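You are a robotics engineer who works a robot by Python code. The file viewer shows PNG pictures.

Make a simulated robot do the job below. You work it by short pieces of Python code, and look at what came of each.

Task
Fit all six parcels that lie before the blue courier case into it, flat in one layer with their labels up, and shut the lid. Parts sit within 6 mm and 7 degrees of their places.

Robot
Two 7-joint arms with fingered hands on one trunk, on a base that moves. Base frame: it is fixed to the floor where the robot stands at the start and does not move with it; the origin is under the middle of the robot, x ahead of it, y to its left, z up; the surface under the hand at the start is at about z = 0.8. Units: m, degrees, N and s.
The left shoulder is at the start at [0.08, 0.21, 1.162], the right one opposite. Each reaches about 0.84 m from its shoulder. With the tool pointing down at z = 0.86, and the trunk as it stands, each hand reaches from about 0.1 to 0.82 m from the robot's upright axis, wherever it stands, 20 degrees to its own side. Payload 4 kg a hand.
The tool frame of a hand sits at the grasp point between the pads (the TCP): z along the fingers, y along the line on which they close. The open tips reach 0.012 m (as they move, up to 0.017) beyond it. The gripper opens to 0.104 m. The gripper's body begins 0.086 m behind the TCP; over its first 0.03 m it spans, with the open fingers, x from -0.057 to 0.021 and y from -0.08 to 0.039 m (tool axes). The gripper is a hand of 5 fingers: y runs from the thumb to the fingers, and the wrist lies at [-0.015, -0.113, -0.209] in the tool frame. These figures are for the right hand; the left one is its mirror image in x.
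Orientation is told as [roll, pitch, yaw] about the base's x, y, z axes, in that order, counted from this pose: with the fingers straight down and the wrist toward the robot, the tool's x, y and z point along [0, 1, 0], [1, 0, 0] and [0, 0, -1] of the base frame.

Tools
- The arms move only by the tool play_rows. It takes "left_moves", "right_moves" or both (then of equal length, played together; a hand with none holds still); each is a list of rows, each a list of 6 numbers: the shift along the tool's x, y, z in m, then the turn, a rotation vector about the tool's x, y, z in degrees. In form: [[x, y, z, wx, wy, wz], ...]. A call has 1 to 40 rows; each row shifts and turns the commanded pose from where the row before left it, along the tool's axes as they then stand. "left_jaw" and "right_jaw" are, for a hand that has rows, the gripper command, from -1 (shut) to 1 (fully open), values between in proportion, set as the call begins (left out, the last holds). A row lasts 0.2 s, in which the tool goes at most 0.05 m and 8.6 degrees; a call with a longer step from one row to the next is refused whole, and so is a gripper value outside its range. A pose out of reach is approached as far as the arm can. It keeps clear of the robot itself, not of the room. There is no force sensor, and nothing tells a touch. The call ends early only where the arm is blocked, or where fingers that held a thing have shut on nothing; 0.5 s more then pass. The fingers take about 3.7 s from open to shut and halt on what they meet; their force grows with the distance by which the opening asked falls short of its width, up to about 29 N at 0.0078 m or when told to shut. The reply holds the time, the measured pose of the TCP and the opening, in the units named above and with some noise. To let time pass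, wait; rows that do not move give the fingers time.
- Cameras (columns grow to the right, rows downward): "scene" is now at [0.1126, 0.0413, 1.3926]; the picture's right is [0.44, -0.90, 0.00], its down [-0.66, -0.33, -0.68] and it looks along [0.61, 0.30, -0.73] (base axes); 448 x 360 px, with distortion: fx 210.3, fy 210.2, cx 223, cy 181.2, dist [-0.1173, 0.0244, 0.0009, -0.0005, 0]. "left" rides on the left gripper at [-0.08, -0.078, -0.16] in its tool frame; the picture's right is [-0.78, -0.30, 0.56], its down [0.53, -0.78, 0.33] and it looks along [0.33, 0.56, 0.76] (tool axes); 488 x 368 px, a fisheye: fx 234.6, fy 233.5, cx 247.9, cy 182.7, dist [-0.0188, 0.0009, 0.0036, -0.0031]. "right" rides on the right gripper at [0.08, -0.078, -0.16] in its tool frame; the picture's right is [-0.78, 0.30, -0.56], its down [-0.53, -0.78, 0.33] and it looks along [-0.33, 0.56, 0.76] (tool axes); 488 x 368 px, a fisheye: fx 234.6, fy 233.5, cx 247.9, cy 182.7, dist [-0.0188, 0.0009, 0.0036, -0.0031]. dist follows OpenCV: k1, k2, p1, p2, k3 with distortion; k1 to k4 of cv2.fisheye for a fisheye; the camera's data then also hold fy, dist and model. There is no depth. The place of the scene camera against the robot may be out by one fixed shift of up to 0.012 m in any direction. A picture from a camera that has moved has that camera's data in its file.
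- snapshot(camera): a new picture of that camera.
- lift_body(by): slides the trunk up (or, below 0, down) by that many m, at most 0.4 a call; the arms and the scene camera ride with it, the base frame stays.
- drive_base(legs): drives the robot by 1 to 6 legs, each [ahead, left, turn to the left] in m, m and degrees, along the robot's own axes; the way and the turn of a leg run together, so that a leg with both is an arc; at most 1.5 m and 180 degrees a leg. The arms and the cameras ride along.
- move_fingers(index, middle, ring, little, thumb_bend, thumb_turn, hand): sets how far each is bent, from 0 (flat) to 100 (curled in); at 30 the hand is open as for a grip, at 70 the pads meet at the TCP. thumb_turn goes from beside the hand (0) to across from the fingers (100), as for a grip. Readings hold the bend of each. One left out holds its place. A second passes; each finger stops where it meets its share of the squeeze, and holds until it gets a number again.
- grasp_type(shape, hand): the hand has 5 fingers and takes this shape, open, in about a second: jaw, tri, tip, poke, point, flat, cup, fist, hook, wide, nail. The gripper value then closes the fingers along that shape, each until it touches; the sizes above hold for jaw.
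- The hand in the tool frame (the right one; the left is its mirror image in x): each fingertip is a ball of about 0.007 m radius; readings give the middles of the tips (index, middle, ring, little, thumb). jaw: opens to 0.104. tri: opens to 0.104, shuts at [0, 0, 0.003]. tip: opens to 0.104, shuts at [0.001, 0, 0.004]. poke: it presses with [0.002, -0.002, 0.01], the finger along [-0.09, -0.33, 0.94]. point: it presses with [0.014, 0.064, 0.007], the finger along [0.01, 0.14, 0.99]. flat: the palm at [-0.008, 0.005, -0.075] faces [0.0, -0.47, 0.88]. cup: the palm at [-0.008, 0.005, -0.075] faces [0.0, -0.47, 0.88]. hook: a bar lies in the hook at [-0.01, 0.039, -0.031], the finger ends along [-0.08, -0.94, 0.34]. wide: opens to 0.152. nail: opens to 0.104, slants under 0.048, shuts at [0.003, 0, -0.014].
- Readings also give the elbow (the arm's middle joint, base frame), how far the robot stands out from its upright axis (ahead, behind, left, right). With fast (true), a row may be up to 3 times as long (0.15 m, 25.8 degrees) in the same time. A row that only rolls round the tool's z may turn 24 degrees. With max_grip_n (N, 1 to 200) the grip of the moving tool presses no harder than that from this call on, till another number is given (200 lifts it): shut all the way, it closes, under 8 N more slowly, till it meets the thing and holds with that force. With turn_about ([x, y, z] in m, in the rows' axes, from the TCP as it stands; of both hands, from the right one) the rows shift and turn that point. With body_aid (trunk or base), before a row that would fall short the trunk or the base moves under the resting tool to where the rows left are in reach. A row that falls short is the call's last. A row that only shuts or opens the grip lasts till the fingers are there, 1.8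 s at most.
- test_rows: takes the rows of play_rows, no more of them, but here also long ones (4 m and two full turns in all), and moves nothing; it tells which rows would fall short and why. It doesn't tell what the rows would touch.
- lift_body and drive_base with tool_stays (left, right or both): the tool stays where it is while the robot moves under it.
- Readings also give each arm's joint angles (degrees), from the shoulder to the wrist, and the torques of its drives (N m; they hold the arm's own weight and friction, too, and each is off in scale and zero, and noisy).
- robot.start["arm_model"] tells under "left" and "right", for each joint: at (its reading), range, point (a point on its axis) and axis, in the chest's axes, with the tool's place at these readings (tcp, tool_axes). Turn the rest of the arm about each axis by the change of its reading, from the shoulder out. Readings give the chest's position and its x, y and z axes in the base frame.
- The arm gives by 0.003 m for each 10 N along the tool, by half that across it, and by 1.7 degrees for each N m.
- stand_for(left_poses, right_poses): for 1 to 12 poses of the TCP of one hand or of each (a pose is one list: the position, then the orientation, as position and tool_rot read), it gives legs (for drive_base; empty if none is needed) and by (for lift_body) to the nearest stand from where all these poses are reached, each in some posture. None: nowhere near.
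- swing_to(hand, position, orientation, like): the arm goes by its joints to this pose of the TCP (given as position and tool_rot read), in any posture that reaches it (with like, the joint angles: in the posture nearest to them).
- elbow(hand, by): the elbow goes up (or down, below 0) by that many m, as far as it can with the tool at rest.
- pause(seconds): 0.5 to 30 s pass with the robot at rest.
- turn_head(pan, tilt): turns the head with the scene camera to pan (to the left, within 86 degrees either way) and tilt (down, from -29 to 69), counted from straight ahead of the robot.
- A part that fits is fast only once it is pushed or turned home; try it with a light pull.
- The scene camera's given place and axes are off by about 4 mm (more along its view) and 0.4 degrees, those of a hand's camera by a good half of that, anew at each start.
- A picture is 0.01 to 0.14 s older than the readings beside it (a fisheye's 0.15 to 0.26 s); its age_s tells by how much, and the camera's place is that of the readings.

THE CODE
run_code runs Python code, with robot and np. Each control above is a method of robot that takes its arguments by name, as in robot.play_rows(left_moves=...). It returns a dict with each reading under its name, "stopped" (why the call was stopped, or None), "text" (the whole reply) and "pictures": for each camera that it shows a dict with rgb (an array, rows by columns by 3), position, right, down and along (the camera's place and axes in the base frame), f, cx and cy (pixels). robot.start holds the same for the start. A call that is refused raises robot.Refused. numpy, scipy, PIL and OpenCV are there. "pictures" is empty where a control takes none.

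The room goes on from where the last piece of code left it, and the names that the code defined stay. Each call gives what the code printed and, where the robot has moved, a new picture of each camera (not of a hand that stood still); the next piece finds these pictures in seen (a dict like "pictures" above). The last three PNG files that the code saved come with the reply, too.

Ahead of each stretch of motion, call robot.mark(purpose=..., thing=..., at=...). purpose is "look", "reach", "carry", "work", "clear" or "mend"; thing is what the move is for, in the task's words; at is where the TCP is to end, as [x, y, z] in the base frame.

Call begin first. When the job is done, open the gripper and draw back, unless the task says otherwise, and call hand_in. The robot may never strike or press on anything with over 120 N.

Request:
begin()

```text
The code runs in /workdir/runs/start0.
clock: 0.0
left_position: [0.3641, 0.4359, 1.0667]
left_tool_rot: [-0.1, 0.2, 0.0]
left_grip_width: 0.1035
left_shape: jaw
left_bend: [30.0, 30.0, 30.0, 30.0, 30.0, 97.0]
left_fingertips: [[-0.006, 0.0578, 0.0026], [0.0116, 0.0589, 0.0047], [0.0273, 0.0599, 0.0002], [0.0433, 0.0569, -0.0185], [-0.0002, -0.0594, 0.0024]]
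left_joint angles: [80.1, 62.8, -28.9, 109.2, 68.3, -115.3, -0.3]
left_joint torques: [-0.78, 9.73, 2.69, 1.63, 0.14, 0.71, -0.23]
left_elbow: [0.1163, 0.4668, 1.0095]
right_position: [0.4938, 0.0221, 1.0261]
right_tool_rot: [-0.1, 0.1, 0.0]
right_grip_width: 0.1039
right_shape: jaw
right_bend: [30.0, 30.0, 30.0, 30.0, 30.0, 97.0]
right_fingertips: [[0.0057, 0.0579, 0.0031], [-0.0108, 0.0599, 0.0039], [-0.0284, 0.0588, 0.0], [-0.0423, 0.0576, -0.0189], [-0.0008, -0.0585, 0.0018]]
right_joint angles: [-1.4, 68.2, -48.8, 95.3, 24.8, -115.4, 56.4]
right_joint torques: [1.13, 12.43, 3.76, 1.92, -0.51, 0.52, -0.01]
right_elbow: [0.3523, -0.2189, 1.0354]
trunk travel left (down, up): [-0.537, 0.303]
robot x, y, heading: [-0.0001, -0.0006, 0.1]
stands out: [0.569, 0.27, 0.537, 0.283]
chest position: [0.0029, 0.0025, 1.161]
chest axes: [[1.0, 0.0, -0.0023], [0.0, 1.0, -0.0014], [0.0023, 0.0014, 1.0]]
head pan, tilt: [26.4, 47.1]
at 0 s; pictures: scene, right, left
```

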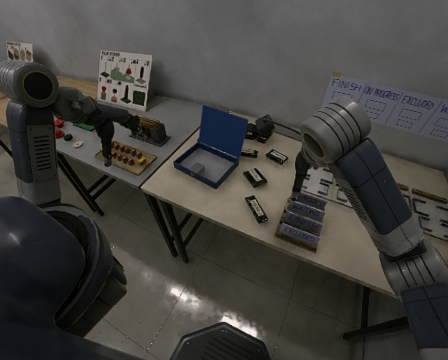

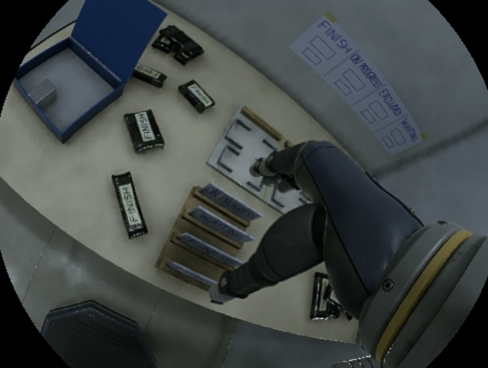

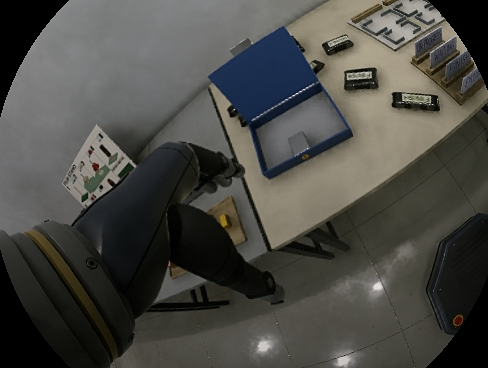

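```python
from PIL import Image
import cv2, json
S=robot.start
print(S.keys())
for k,p in S['pictures'].items():
    print(k,{a:b for a,b in p.items() if a!='rgb'})
    im=Image.fromarray(p['rgb']); im.resize((im.width*3,im.height*3),Image.LANCZOS).save(f'{k}_big.png')
print(S['arm_model'])
```

```text
dict_keys(['stopped', 'text', 'clock', 'left_position', 'left_tool_rot', 'left_grip_width', 'left_shape', 'left_bend', 'left_fingertips', 'left_joint angles', 'left_joint torques', 'left_elbow', 'right_position', 'right_tool_rot', 'right_grip_width', 'right_shape', 'right_bend', 'right_fingertips', 'right_joint angles', 'right_joint torques', 'right_elbow', 'trunk travel left (down, up)', 'robot x, y, heading', 'stands out', 'chest position', 'chest axes', 'head pan, tilt', 'pictures', 'arm_model'])
scene {'position': array([0.1126, 0.0413, 1.3926]), 'right': array([ 4.441e-01, -8.960e-01,  2.000e-04]), 'down': array([-0.6577, -0.3262, -0.679 ]), 'along': array([ 0.6085,  0.3014, -0.7341]), 'f': 210.3, 'cx': 223.0, 'cy': 181.2, 'fy': 210.2, 'dist': array([-0.1173,  0.0244,  0.0009, -0.0005,  0.    ]), 'model': 'radial', 'age_s': 0.04}
right {'position': array([0.4153, 0.104 , 1.1884]), 'right': array([ 0.2966, -0.7755,  0.5574]), 'down': array([-0.7773, -0.5351, -0.3308]), 'along': array([ 0.5548, -0.3352, -0.7616]), 'f': 234.6, 'cx': 247.9, 'cy': 182.7, 'fy': 233.5, 'dist': array([-0.0188,  0.0009,  0.0036, -0.0031]), 'model': 'fisheye', 'age_s': 0.244}
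left {'position': array([0.286 , 0.3555, 1.2271]), 'right': array([-0.297 , -0.7781, -0.5535]), 'down': array([-0.7774,  0.5337, -0.3331]), 'along': array([ 0.5545,  0.3313, -0.7634]), 'f': 234.6, 'cx': 247.9, 'cy': 182.7, 'fy': 233.5, 'dist': array([-0.0188,  0.0009,  0.0036, -0.0031]), 'model': 'fisheye', 'age_s': 0.224}
{'left': {'at': [80.09, 62.77, -28.9, 109.23, 68.25, -115.33, -0.32], 'range': [[-107.0, 107.0], [-66.0, 124.0], [-147.0, 147.0], [2.0, 147.0], [-164.0, 164.0], [-115.0, 115.0], [-172.0, 172.0]], 'point': [[0.0772, 0.2083, 0.0706], [0.0773, 0.2084, 0.0006], [0.0912, 0.2873, -0.0405], [0.1127, 0.4651, -0.1518], [0.1506, 0.4469, -0.0632], [0.2448, 0.4478, 0.1177], [0.2871, 0.4479, 0.0619]], 'axis': [[-0.0023, -0.0014, 1.0], [0.9851, -0.172, 0.002], [-0.154, -0.8766, 0.456], [0.8254, -0.3678, -0.4283], [-0.4621, -0.0043, -0.8868], [0.0046, -1.0, 0.0025], [-0.6039, -0.0008, 0.7971]], 'slides': [False, False, False, False, False, False, False], 'tcp': [0.3588, 0.433, -0.0913], 'tool_axes': [[-0.0002, 1.0, 0.0008], [1.0, 0.0002, 0.0026], [0.0026, 0.0008, -1.0]]}, 'right': {'at': [-1.42, 68.18, -48.76, 95.29, 24.8, -115.4, 56.43], 'range': [[-107.0, 107.0], [-66.0, 124.0], [-147.0, 147.0], [2.0, 147.0], [-164.0, 164.0], [-115.0, 115.0], [-172.0, 172.0]], 'point': [[0.0772, -0.2117, 0.07], [0.0773, -0.2116, 0.0], [0.1609, -0.2095, -0.0333], [0.3515, -0.2197, -0.1232], [0.3459, -0.1494, -0.055], [0.3741, 0.0039, 0.0766], [0.4164, 0.004, 0.0208]], 'axis': [[0.0023, 0.0014, -1.0], [0.0248, -0.9997, -0.0013], [0.9289, 0.0235, -0.3696], [0.2942, -0.6531, 0.6978], [0.1383, 0.7515, 0.645], [0.6638, -0.5537, 0.5028], [0.6046, 0.0016, -0.7965]], 'slides': [False, False, False, False, False, False, False], 'tcp': [0.4883, 0.0193, -0.1322], 'tool_axes': [[-0.0003, 1.0, 0.0018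], [1.0, 0.0003, 0.0035], [0.0035, 0.0018, -1.0]]}}
at 0 s; pictures: scene_big.png, right_big.png, left_big.png
```

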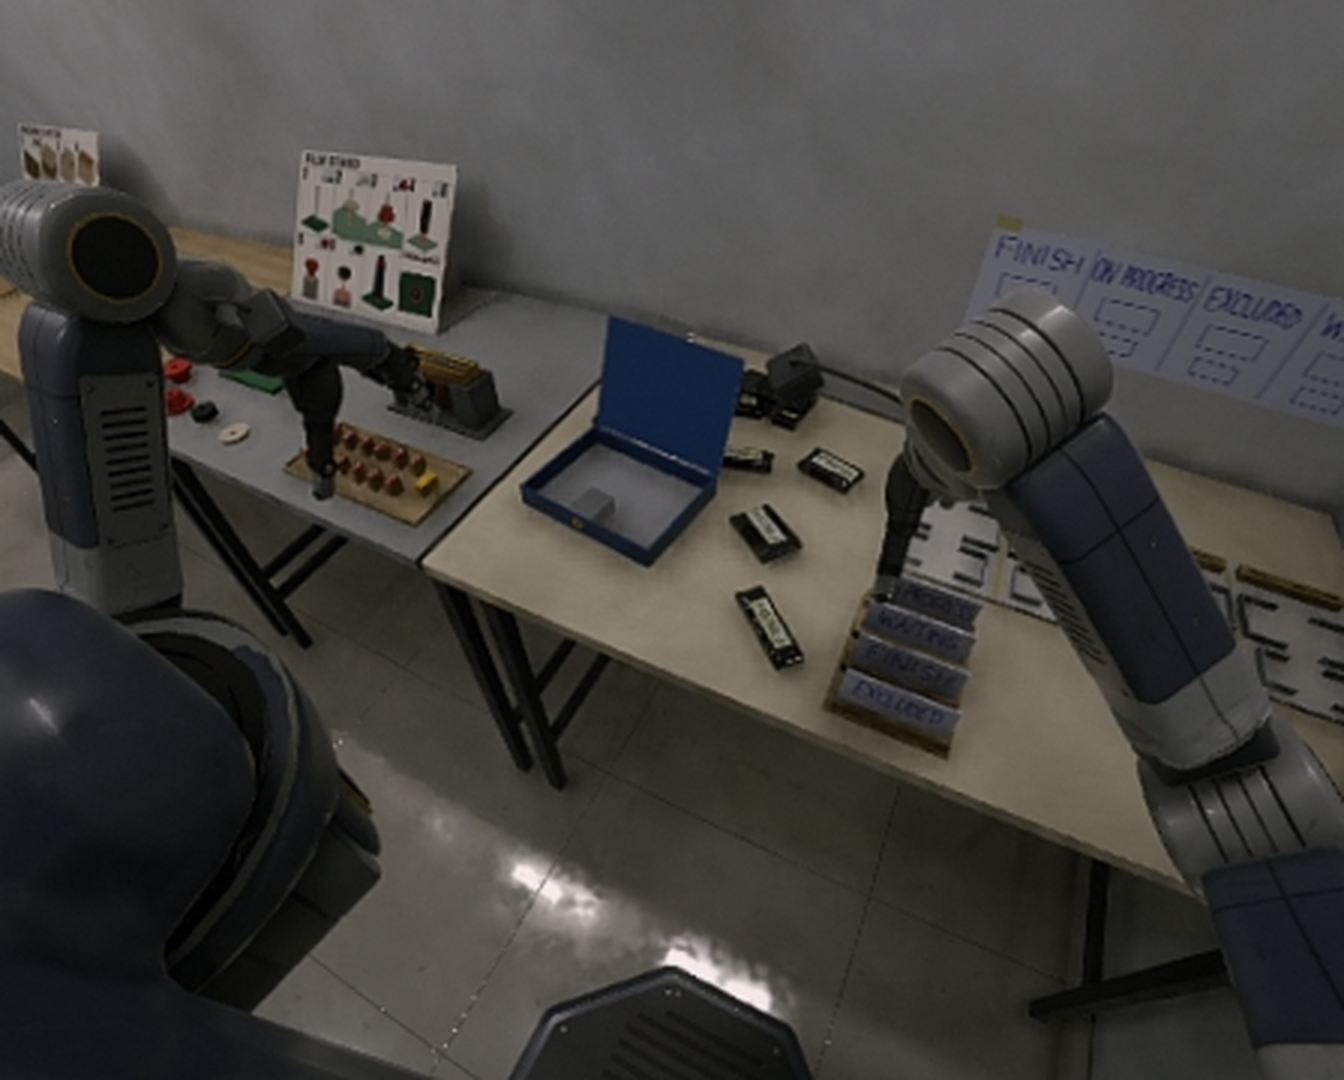

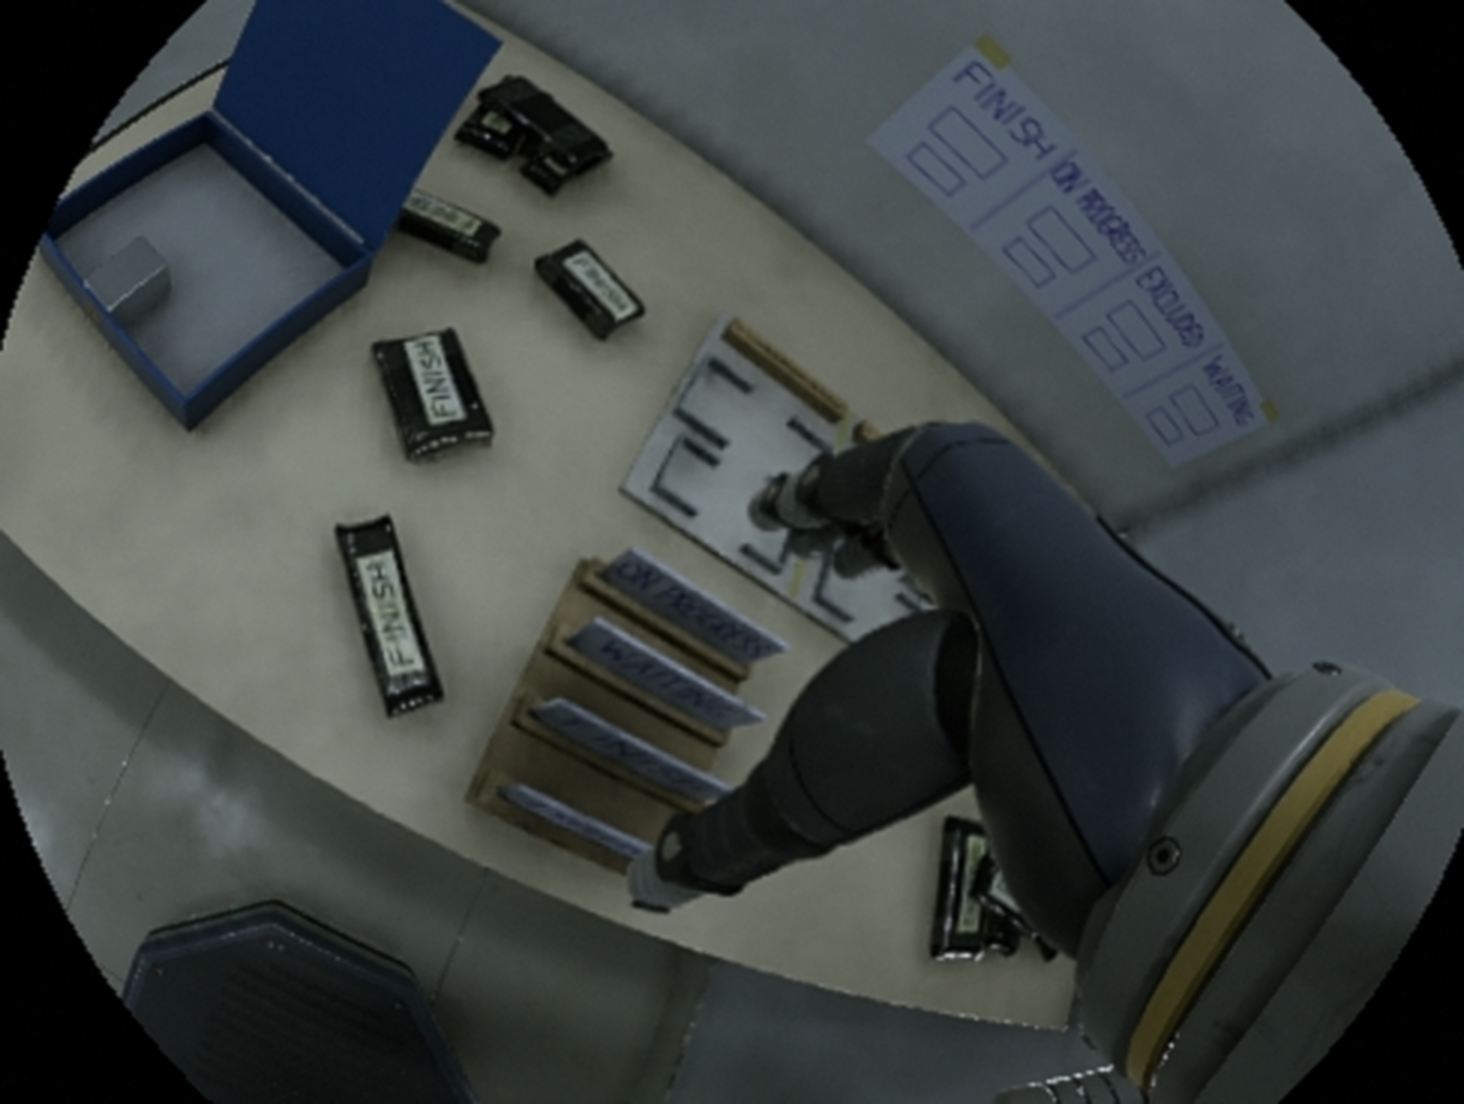

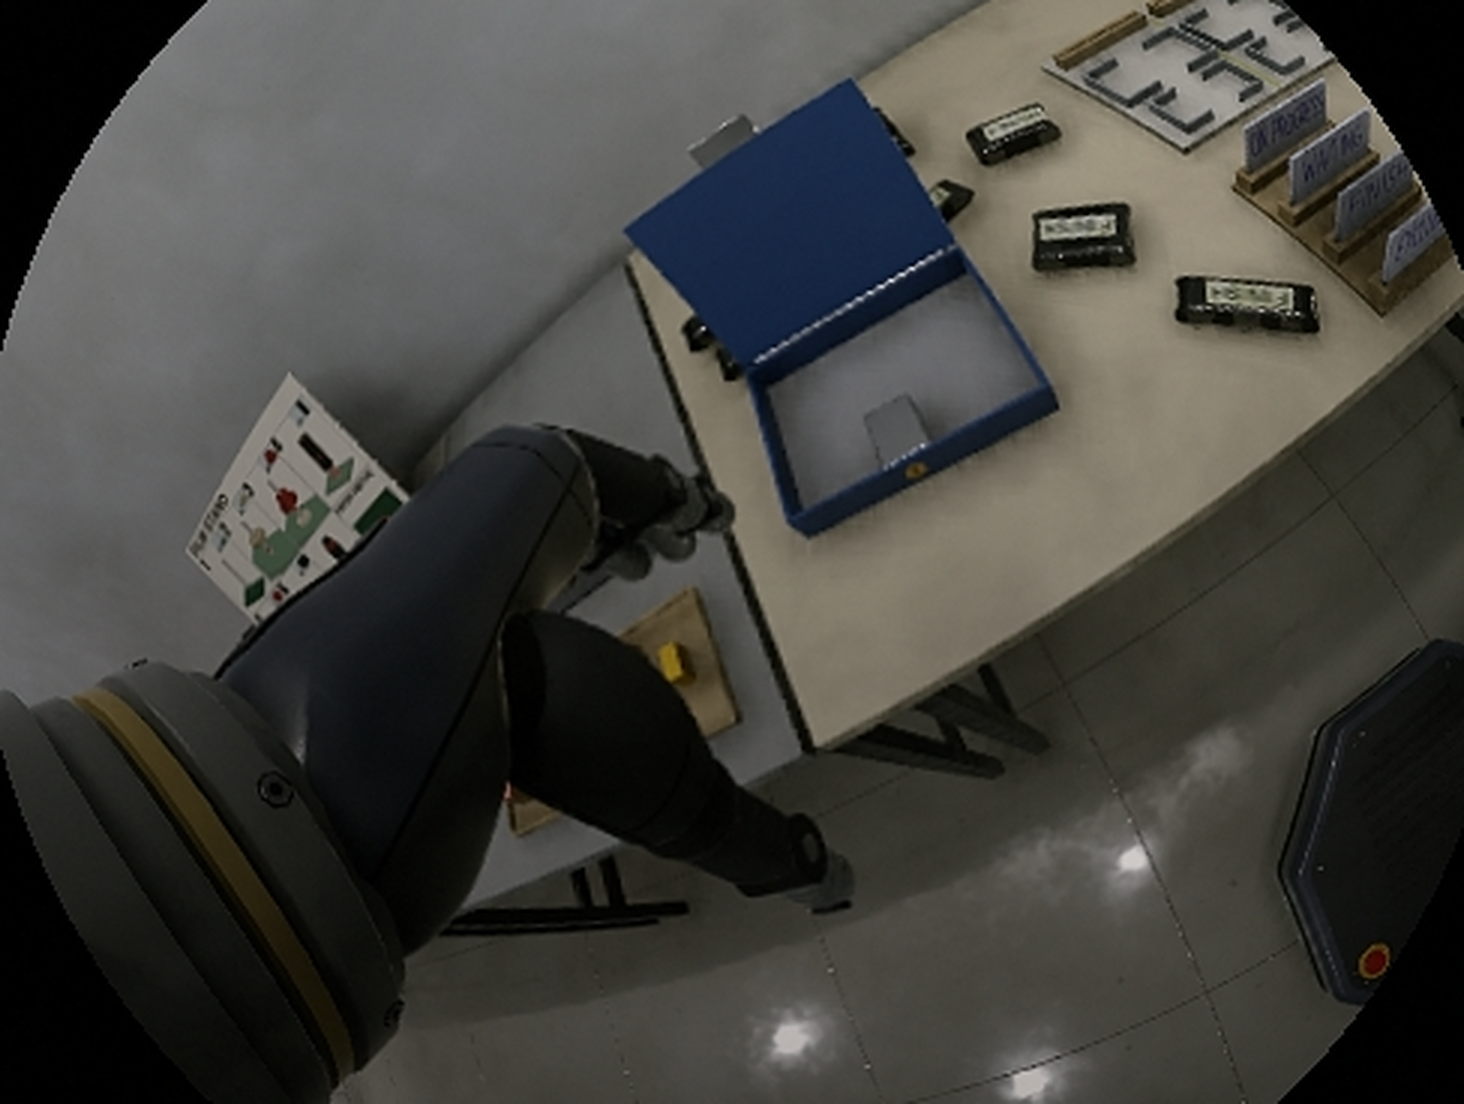

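```python
def ray(p,uv):
    uv=np.array(uv,float).reshape(-1,1,2)
    K=np.array([[p['f'],0,p['cx']],[0,p['fy'],p['cy']],[0,0,1]])
    if p['model']=='fisheye': n=cv2.fisheye.undistortPoints(uv,K,np.array(p['dist'],float))
    else: n=cv2.undistortPointsIter(uv,K,np.array(p['dist'],float),None,None,(3,100,1e-9))
    n=n.reshape(-1,2)
    d=n[:,:1]*p['right']+n[:,1:]*p['down']+p['along']
    return d/np.linalg.norm(d,axis=1,keepdims=True)
def onz(p,uv,z):
    d=ray(p,uv); t=(z-p['position'][2])/d[:,2]
    return p['position']+d*t[:,None]
def proj(p,P):
    P=np.array(P,float).reshape(-1,3)-p['position']
    x=P@p['right'];y=P@p['down'];z=P@p['along']
    k=p['dist']
    if p['model']=='fisheye':
        r=np.hypot(x,y)+1e-12; th=np.arctan2(r,z)
        td=th*(1+k[0]*th**2+k[1]*th**4+k[2]*th**6+k[3]*th**8)
        a=td*x/r;b=td*y/r
    else:
        z=np.maximum(z,1e-3);x=x/z;y=y/z;r2=x*x+y*y
        c=1+k[0]*r2+k[1]*r2**2+k[4]*r2**3
        a=x*c+2*k[2]*x*y+k[3]*(r2+2*x*x); b=y*c+k[2]*(r2+2*y*y)+2*k[3]*x*y
    return np.stack([p['f']*a+p['cx'],p['fy']*b+p['cy']],1)
def tri(obs):
    A=np.zeros((3,3));b=np.zeros(3)
    for p,uv in obs:
        d=ray(p,uv)[0];M=np.eye(3)-np.outer(d,d);A+=M;b+=M@p['position']
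    X=np.linalg.solve(A,b)
    return X,[np.round(proj(p,X)[0]-np.array(uv),1) for p,uv in obs]
def snap(cam,n=8):
    ps=[robot.snapshot(camera=cam)['pictures'][cam] for i in range(n)]
    p=dict(ps[-1]); p['rgb']=np.mean([q['rgb'].astype(np.float32) for q in ps],0)
    for k in ['position','right','down','along']: p[k]=np.mean([q[k] for q in ps],0)
    return p
def gam(a,g=0.6,gain=1.0):
    return (np.clip(np.clip(a,0,255)/255.*gain,0,1)**g*255).astype(np.uint8)
def top(p,z,xr,yr,res=0.0005,g=0.6,grid=0.05,gain=1.0):
    xs=np.arange(xr[1],xr[0],-res);ys=np.arange(yr[1],yr[0],-res)
    X,Y=np.meshgrid(xs,ys,indexing='ij')
    uv=proj(p,np.stack([X.ravel(),Y.ravel(),np.full(X.size,z)],1)).astype(np.float32).reshape(X.shape+(2,))
    im=gam(cv2.remap(p['rgb'].astype(np.float32),uv[...,0],uv[...,1],cv2.INTER_CUBIC),g,gain)
    im=np.ascontiguousarray(im)
    if grid:
        o=im.copy()
        for x in np.arange(np.ceil(xr[0]/grid)*grid,xr[1],grid):
            r=int(round((xr[1]-x)/res));cv2.line(o,(0,r),(im.shape[1],r),(255,255,0),1);cv2.putText(im,f'{x:.2f}',(2,r-2),0,0.45,(255,0,0),1);cv2.putText(o,f'{x:.2f}',(2,r-2),0,0.45,(255,0,0),1)
        for y in np.arange(np.ceil(yr[0]/grid)*grid,yr[1],grid):
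            c=int(round((yr[1]-y)/res));cv2.line(o,(c,0),(c,im.shape[0]),(255,255,0),1);cv2.putText(im,f'{y:.2f}',(c+2,12),0,0.45,(255,0,0),1);cv2.putText(o,f'{y:.2f}',(c+2,12),0,0.45,(255,0,0),1)
        im=cv2.addWeighted(im,0.75,o,0.25,0)
    return im
def crop(p,u0,v0,u1,v1,s=8,g=0.6,gain=1.0,pts=None):
    a=p['rgb'].astype(np.float32)[v0:v1,u0:u1]
    im=np.ascontiguousarray(gam(cv2.resize(a,None,fx=s,fy=s,interpolation=cv2.INTER_CUBIC),g,gain))
    for u in range((u0//10+1)*10,u1,10):
        c=int((u-u0+.5)*s);cv2.line(im,(c,0),(c,8),(255,255,0),1);cv2.putText(im,str(u),(c-12,22),0,0.4,(255,255,0),1)
    for v in range((v0//10+1)*10,v1,10):
        c=int((v-v0+.5)*s);cv2.line(im,(0,c),(8,c),(255,255,0),1);cv2.putText(im,str(v),(10,c+4),0,0.4,(255,255,0),1)
    if pts is not None:
        for poly in pts:
            poly=np.array(poly).reshape(-1,3)
            if len(poly)==1:
                q=(proj(p,poly)[0]-[u0,v0]+.5)*s; cv2.circle(im,tuple(int(x) for x in q),3,(255,0,0),-1); continue
            L=np.concatenate([np.linspace(poly[i],poly[i+1],10) for i in range(len(poly)-1)])
            q=(proj(p,L)-[u0,v0]+.5)*s-.5
            cv2.polylines(im,[(q*16).astype(np.int32)],False,(255,0,0),1,cv2.LINE_AA,4)
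    return im
def save(im,n): Image.fromarray(im).save(n+'.png')
P0={c:snap(c,10) for c in ['scene','left','right']}
for c in P0: save(top(P0[c],0.8,(0.3,0.9),(-0.1,0.55),res=0.0006),'t_'+c)
```

```text
at 0 s; pictures: t_scene.png, t_left.png, t_right.png
```

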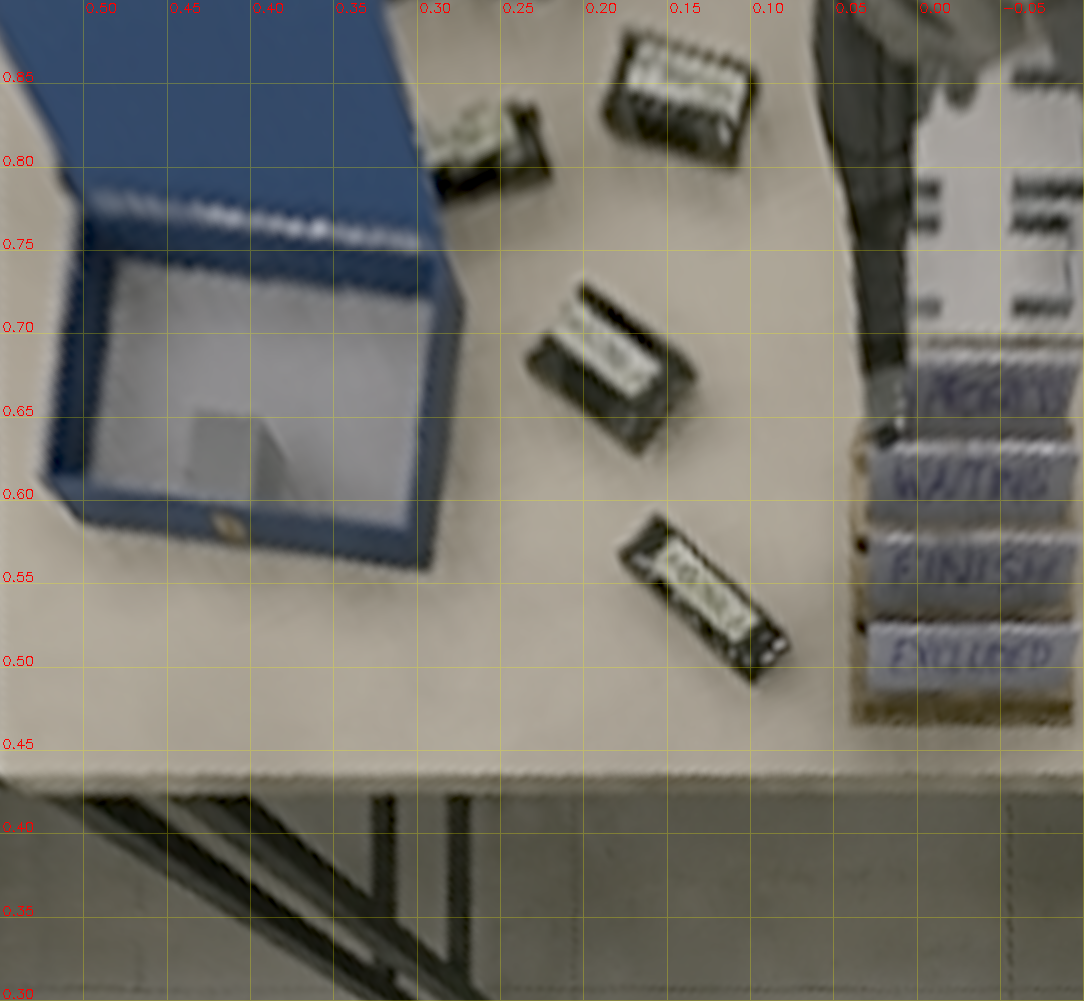

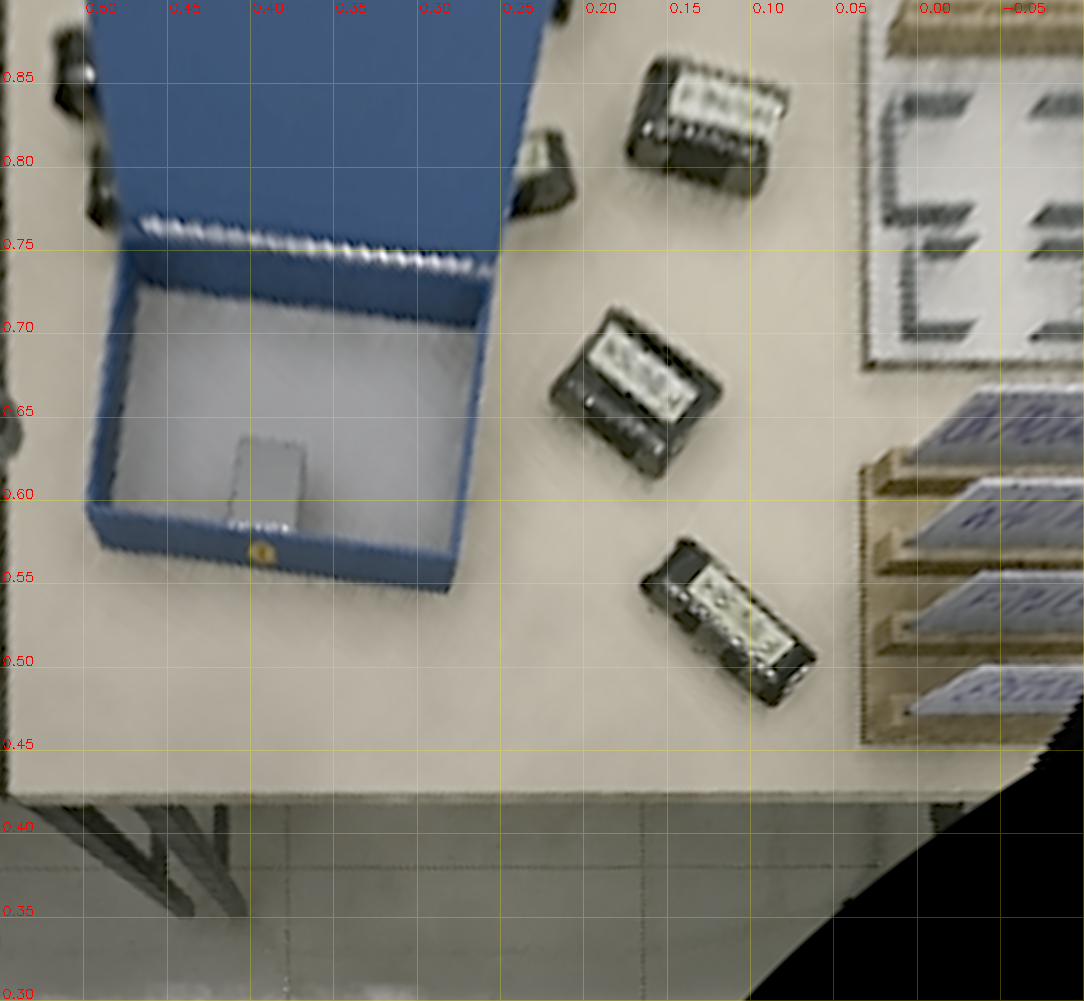

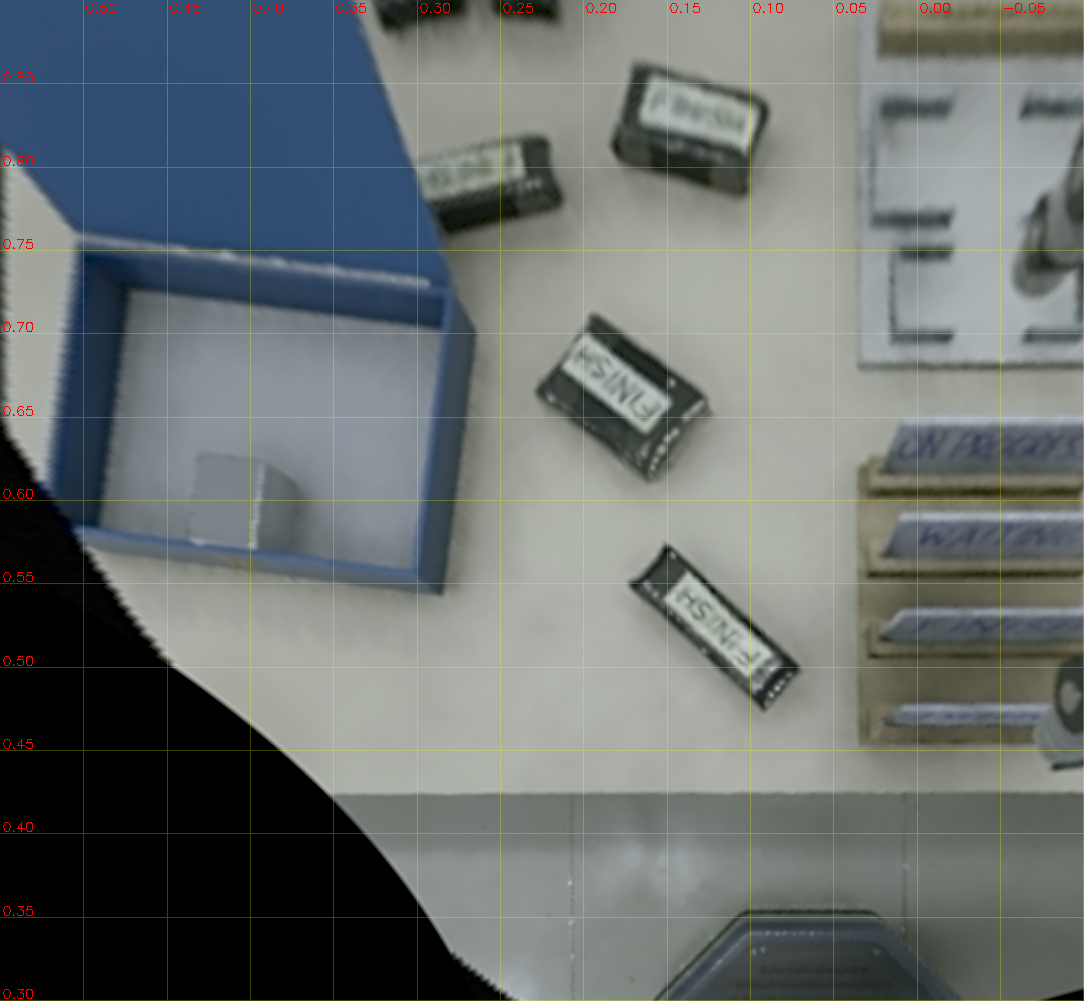

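```python
save(crop(P0['left'],195,15,395,190,s=6),'a')
save(crop(P0['right'],0,0,225,165,s=6),'b')
save(crop(P0['scene'],165,95,300,200,s=9),'c')
```

```text
at 0 s; pictures: a.png, b.png, c.png
```

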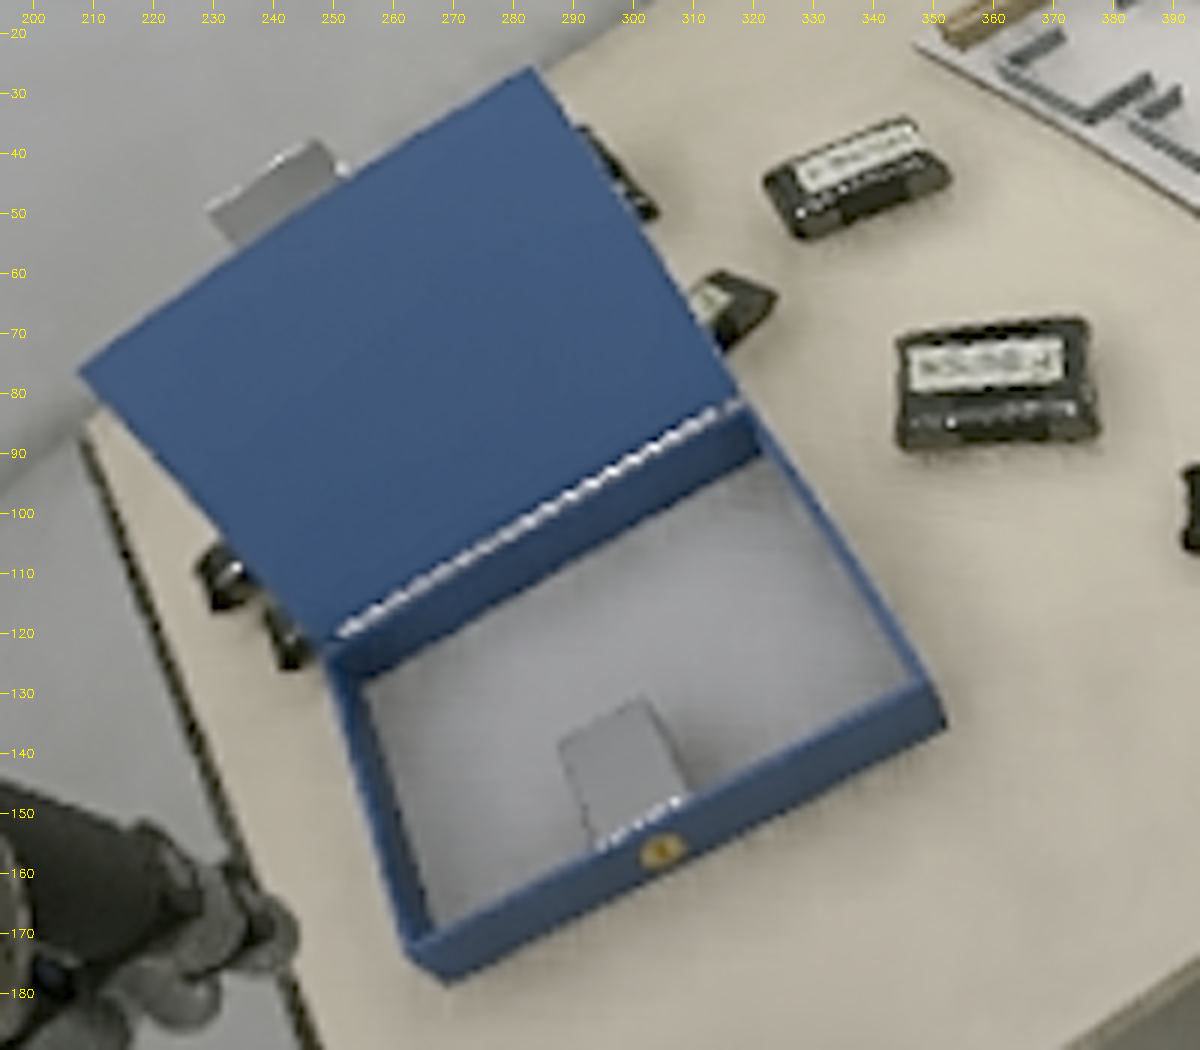

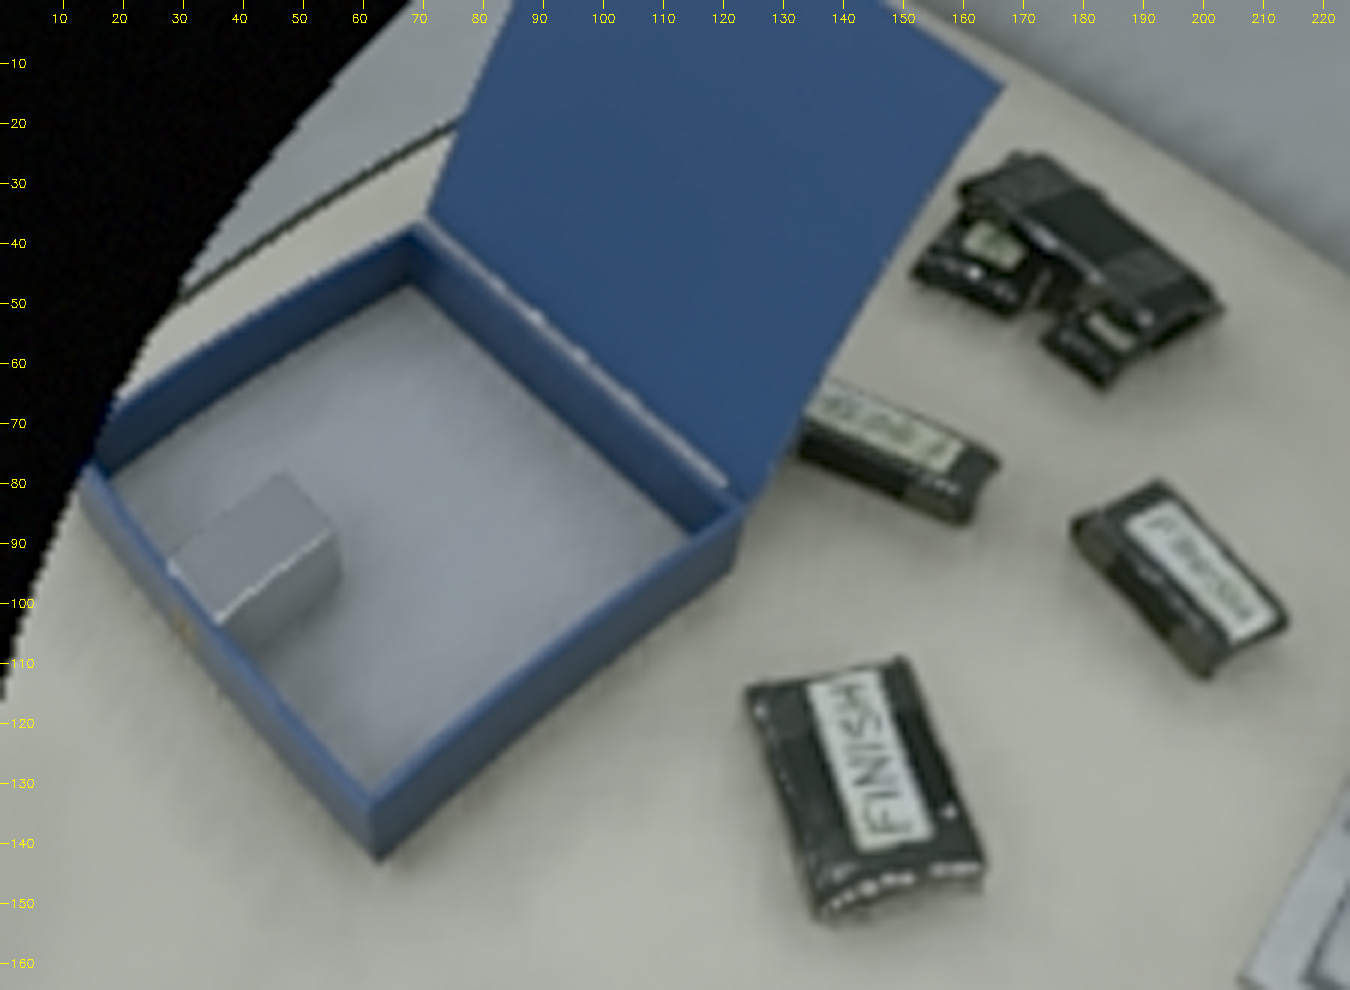

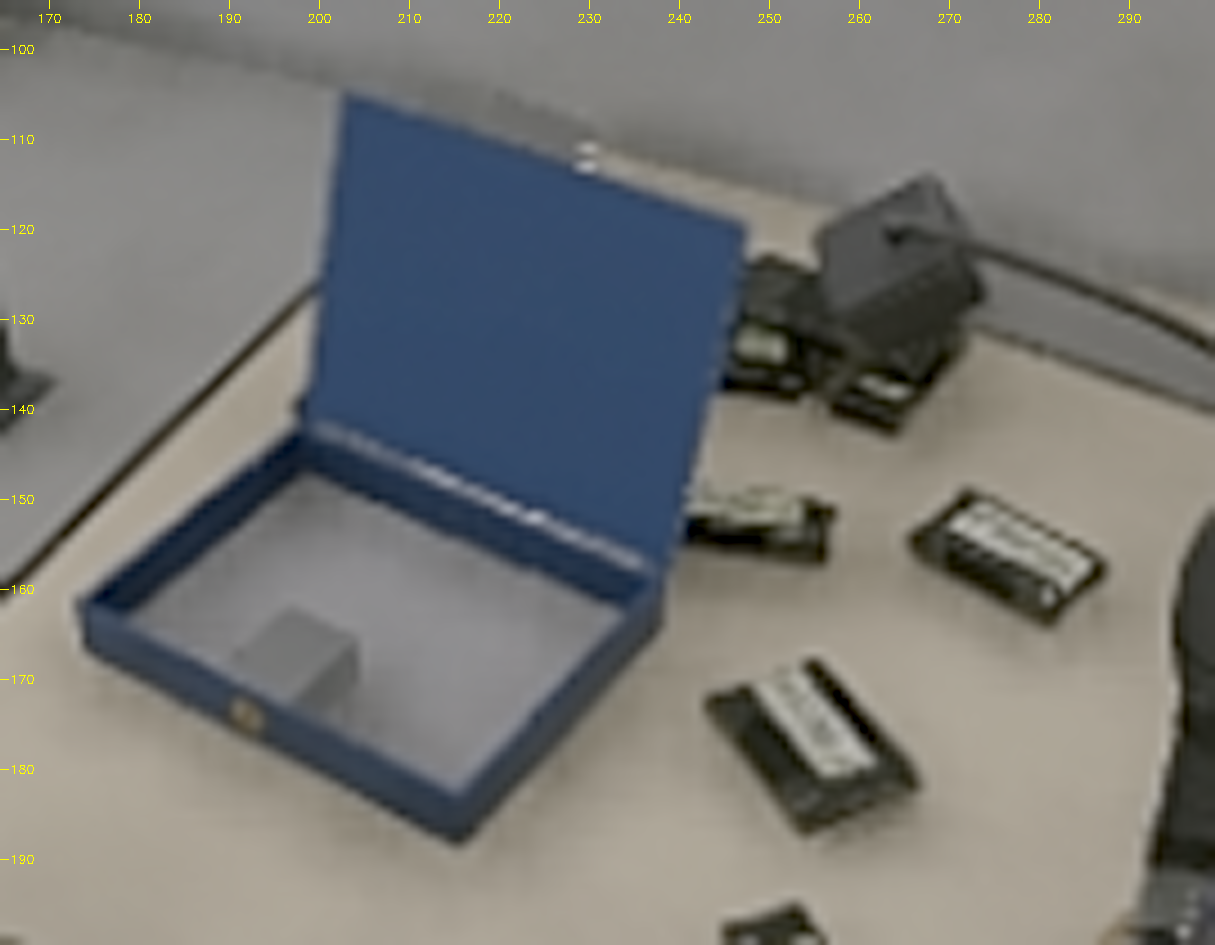

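```python
np.set_printoptions(precision=4,suppress=True)
L=lambda x,y:(P0['left'],(195+x/6-.5,15+y/6-.5))
R=lambda x,y:(P0['right'],(x/6-.5,y/6-.5))
Sx=lambda x,y:(P0['scene'],(165+x/9-.5,95+y/9-.5))
for n,o in dict(nr_bot=[L(948,727),R(380,863)],nr_top=[L(932,682),R(373,808)],nl_top=[L(405,953),R(84,466)],
  fr_top=[L(750,405),R(744,510)],fl_top=[L(322,655),R(415,222)],lid_r=[L(532,65),R(1005,88)],
  fl_floor=[L(360,685),R(412,287)],
  blk_fl=[L(558,743),R(284,472)],blk_fr=[L(645,697),R(334,527)],blk_nr=[L(688,797),R(216,623)],blk_nl=[L(594,848),R(170,566)],
  Blab1=[L(908,348),R(880,668)],Blab2=[L(910,392),R(807,684)],Blab3=[L(1064,380),R(863,851)],Blab4=[L(1062,336),R(934,838)],
  Clab1=[L(793,167),R(1163,499)],Clab2=[L(803,192),R(1126,523)],Clab3=[L(921,146),R(1237,642)],Clab4=[L(908,120),R(1275,614)],
  ).items(): print(n,*tri(o))
print('lid_l',tri([L(78,372),Sx(342,90)]),'lid_r',tri([L(532,65),Sx(748,228)]))
print(tri([L(948,727),Sx(460,847)]))
```

```text
nr_bot [0.5419 0.2826 0.8046] [array([-0.1, -0.1]), array([-0. ,  0.1])]
nr_top [0.5429 0.2823 0.8333] [array([-0.4, -0.3]), array([-0.1,  0.6])]
nl_top [0.5776 0.4906 0.8191] [array([1.3, 1. ]), array([ 0.5, -1.7])]
fr_top [0.6953 0.2625 0.8364] [array([-0.3, -0.3]), array([-0.2,  0.5])]
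fl_top [0.7222 0.4666 0.8362] [array([-0.1, -0.1]), array([-0.1,  0.2])]
lid_r [0.7498 0.255  0.9854] [array([-0.1, -0.1]), array([-0.1,  0.2])]
fl_floor [0.7223 0.4649 0.8064] [array([0.4, 0.3]), array([ 0.2, -0.5])]
blk_fl [0.6102 0.4016 0.8338] [array([-0., -0.]), array([-0. ,  0.1])]
blk_fr [0.6039 0.3661 0.8357] [array([-0.2, -0.2]), array([-0.1,  0.4])]
blk_nr [0.5574 0.3726 0.8343] [array([0.2, 0.2]), array([ 0.1, -0.3])]
blk_nl [0.5646 0.4098 0.8291] [array([0.5, 0.4]), array([ 0.2, -0.7])]
Blab1 [0.685  0.1926 0.823 ] [array([-0.1, -0.1]), array([-0. ,  0.1])]
Blab2 [0.664  0.2072 0.8234] [array([-0., -0.]), array([-0. ,  0.1])]
Blab3 [0.6257 0.1583 0.824 ] [array([-0.2, -0.1]), array([-0.1,  0.3])]
Blab4 [0.6433 0.1433 0.8248] [array([-0., -0.]), array([-0. ,  0.1])]
Clab1 [0.817  0.1576 0.8313] [array([-0.1, -0.1]), array([-0.1,  0.2])]
Clab2 [0.8032 0.163  0.8249] [array([0.2, 0.2]), array([ 0.1, -0.3])]
Clab3 [0.7892 0.102  0.8216] [array([0.3, 0.2]), array([ 0.2, -0.4])]
Clab4 [0.8044 0.0966 0.8284] [array([-0.1, -0.1]), array([-0.1,  0.2])]
lid_l (array([0.7754, 0.4606, 0.9911]), [array([-2. , -1.4]), array([0.1, 1.5])]) lid_r (array([0.7456, 0.2571, 0.9925]), [array([-1.6, -1.5]), array([-0.1,  1.3])])
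(array([0.5374, 0.2839, 0.8202]), [array([-0.8, -2.1]), array([-0.7,  1. ])])
at 0 s; pictures: none, as the robot has not moved
```

```python
save(top(P0['scene'],0.81,(0.3,1.2),(-0.3,1.2),res=0.0012,grid=0.1),'a')
save(top(P0['left'],0.0,(-0.2,1.0),(-0.4,1.0),res=0.0014,grid=0.1),'b')
save(top(P0['scene'],0.0,(-0.2,1.0),(-0.7,1.0),res=0.0014,grid=0.1),'c')
print(robot.stand_for(left_poses=[[0.84,0.46,0.815,0,0,-90],[0.62,0.38,0.82,0,0,-90],[0.62,0.38,0.82,0,0,0]])['text'])
print(robot.stand_for(left_poses=[[0.84,0.46,0.815,0,0,-90],[0.62,0.38,0.82,0,0,-90]],right_poses=[[0.78,0.26,0.815,0,0,100],[0.62,0.38,0.82,0,0,83],[0.52,0.125,0.82,0,0,-40]])['text'])
```

```text
legs: [[0.45, 0.15, 0.0]]
by: 0.1
legs: [[0.375, 0.15, 0.0]]
by: 0.0
at 0 s; pictures: scene, a.png, b.png, c.png
```

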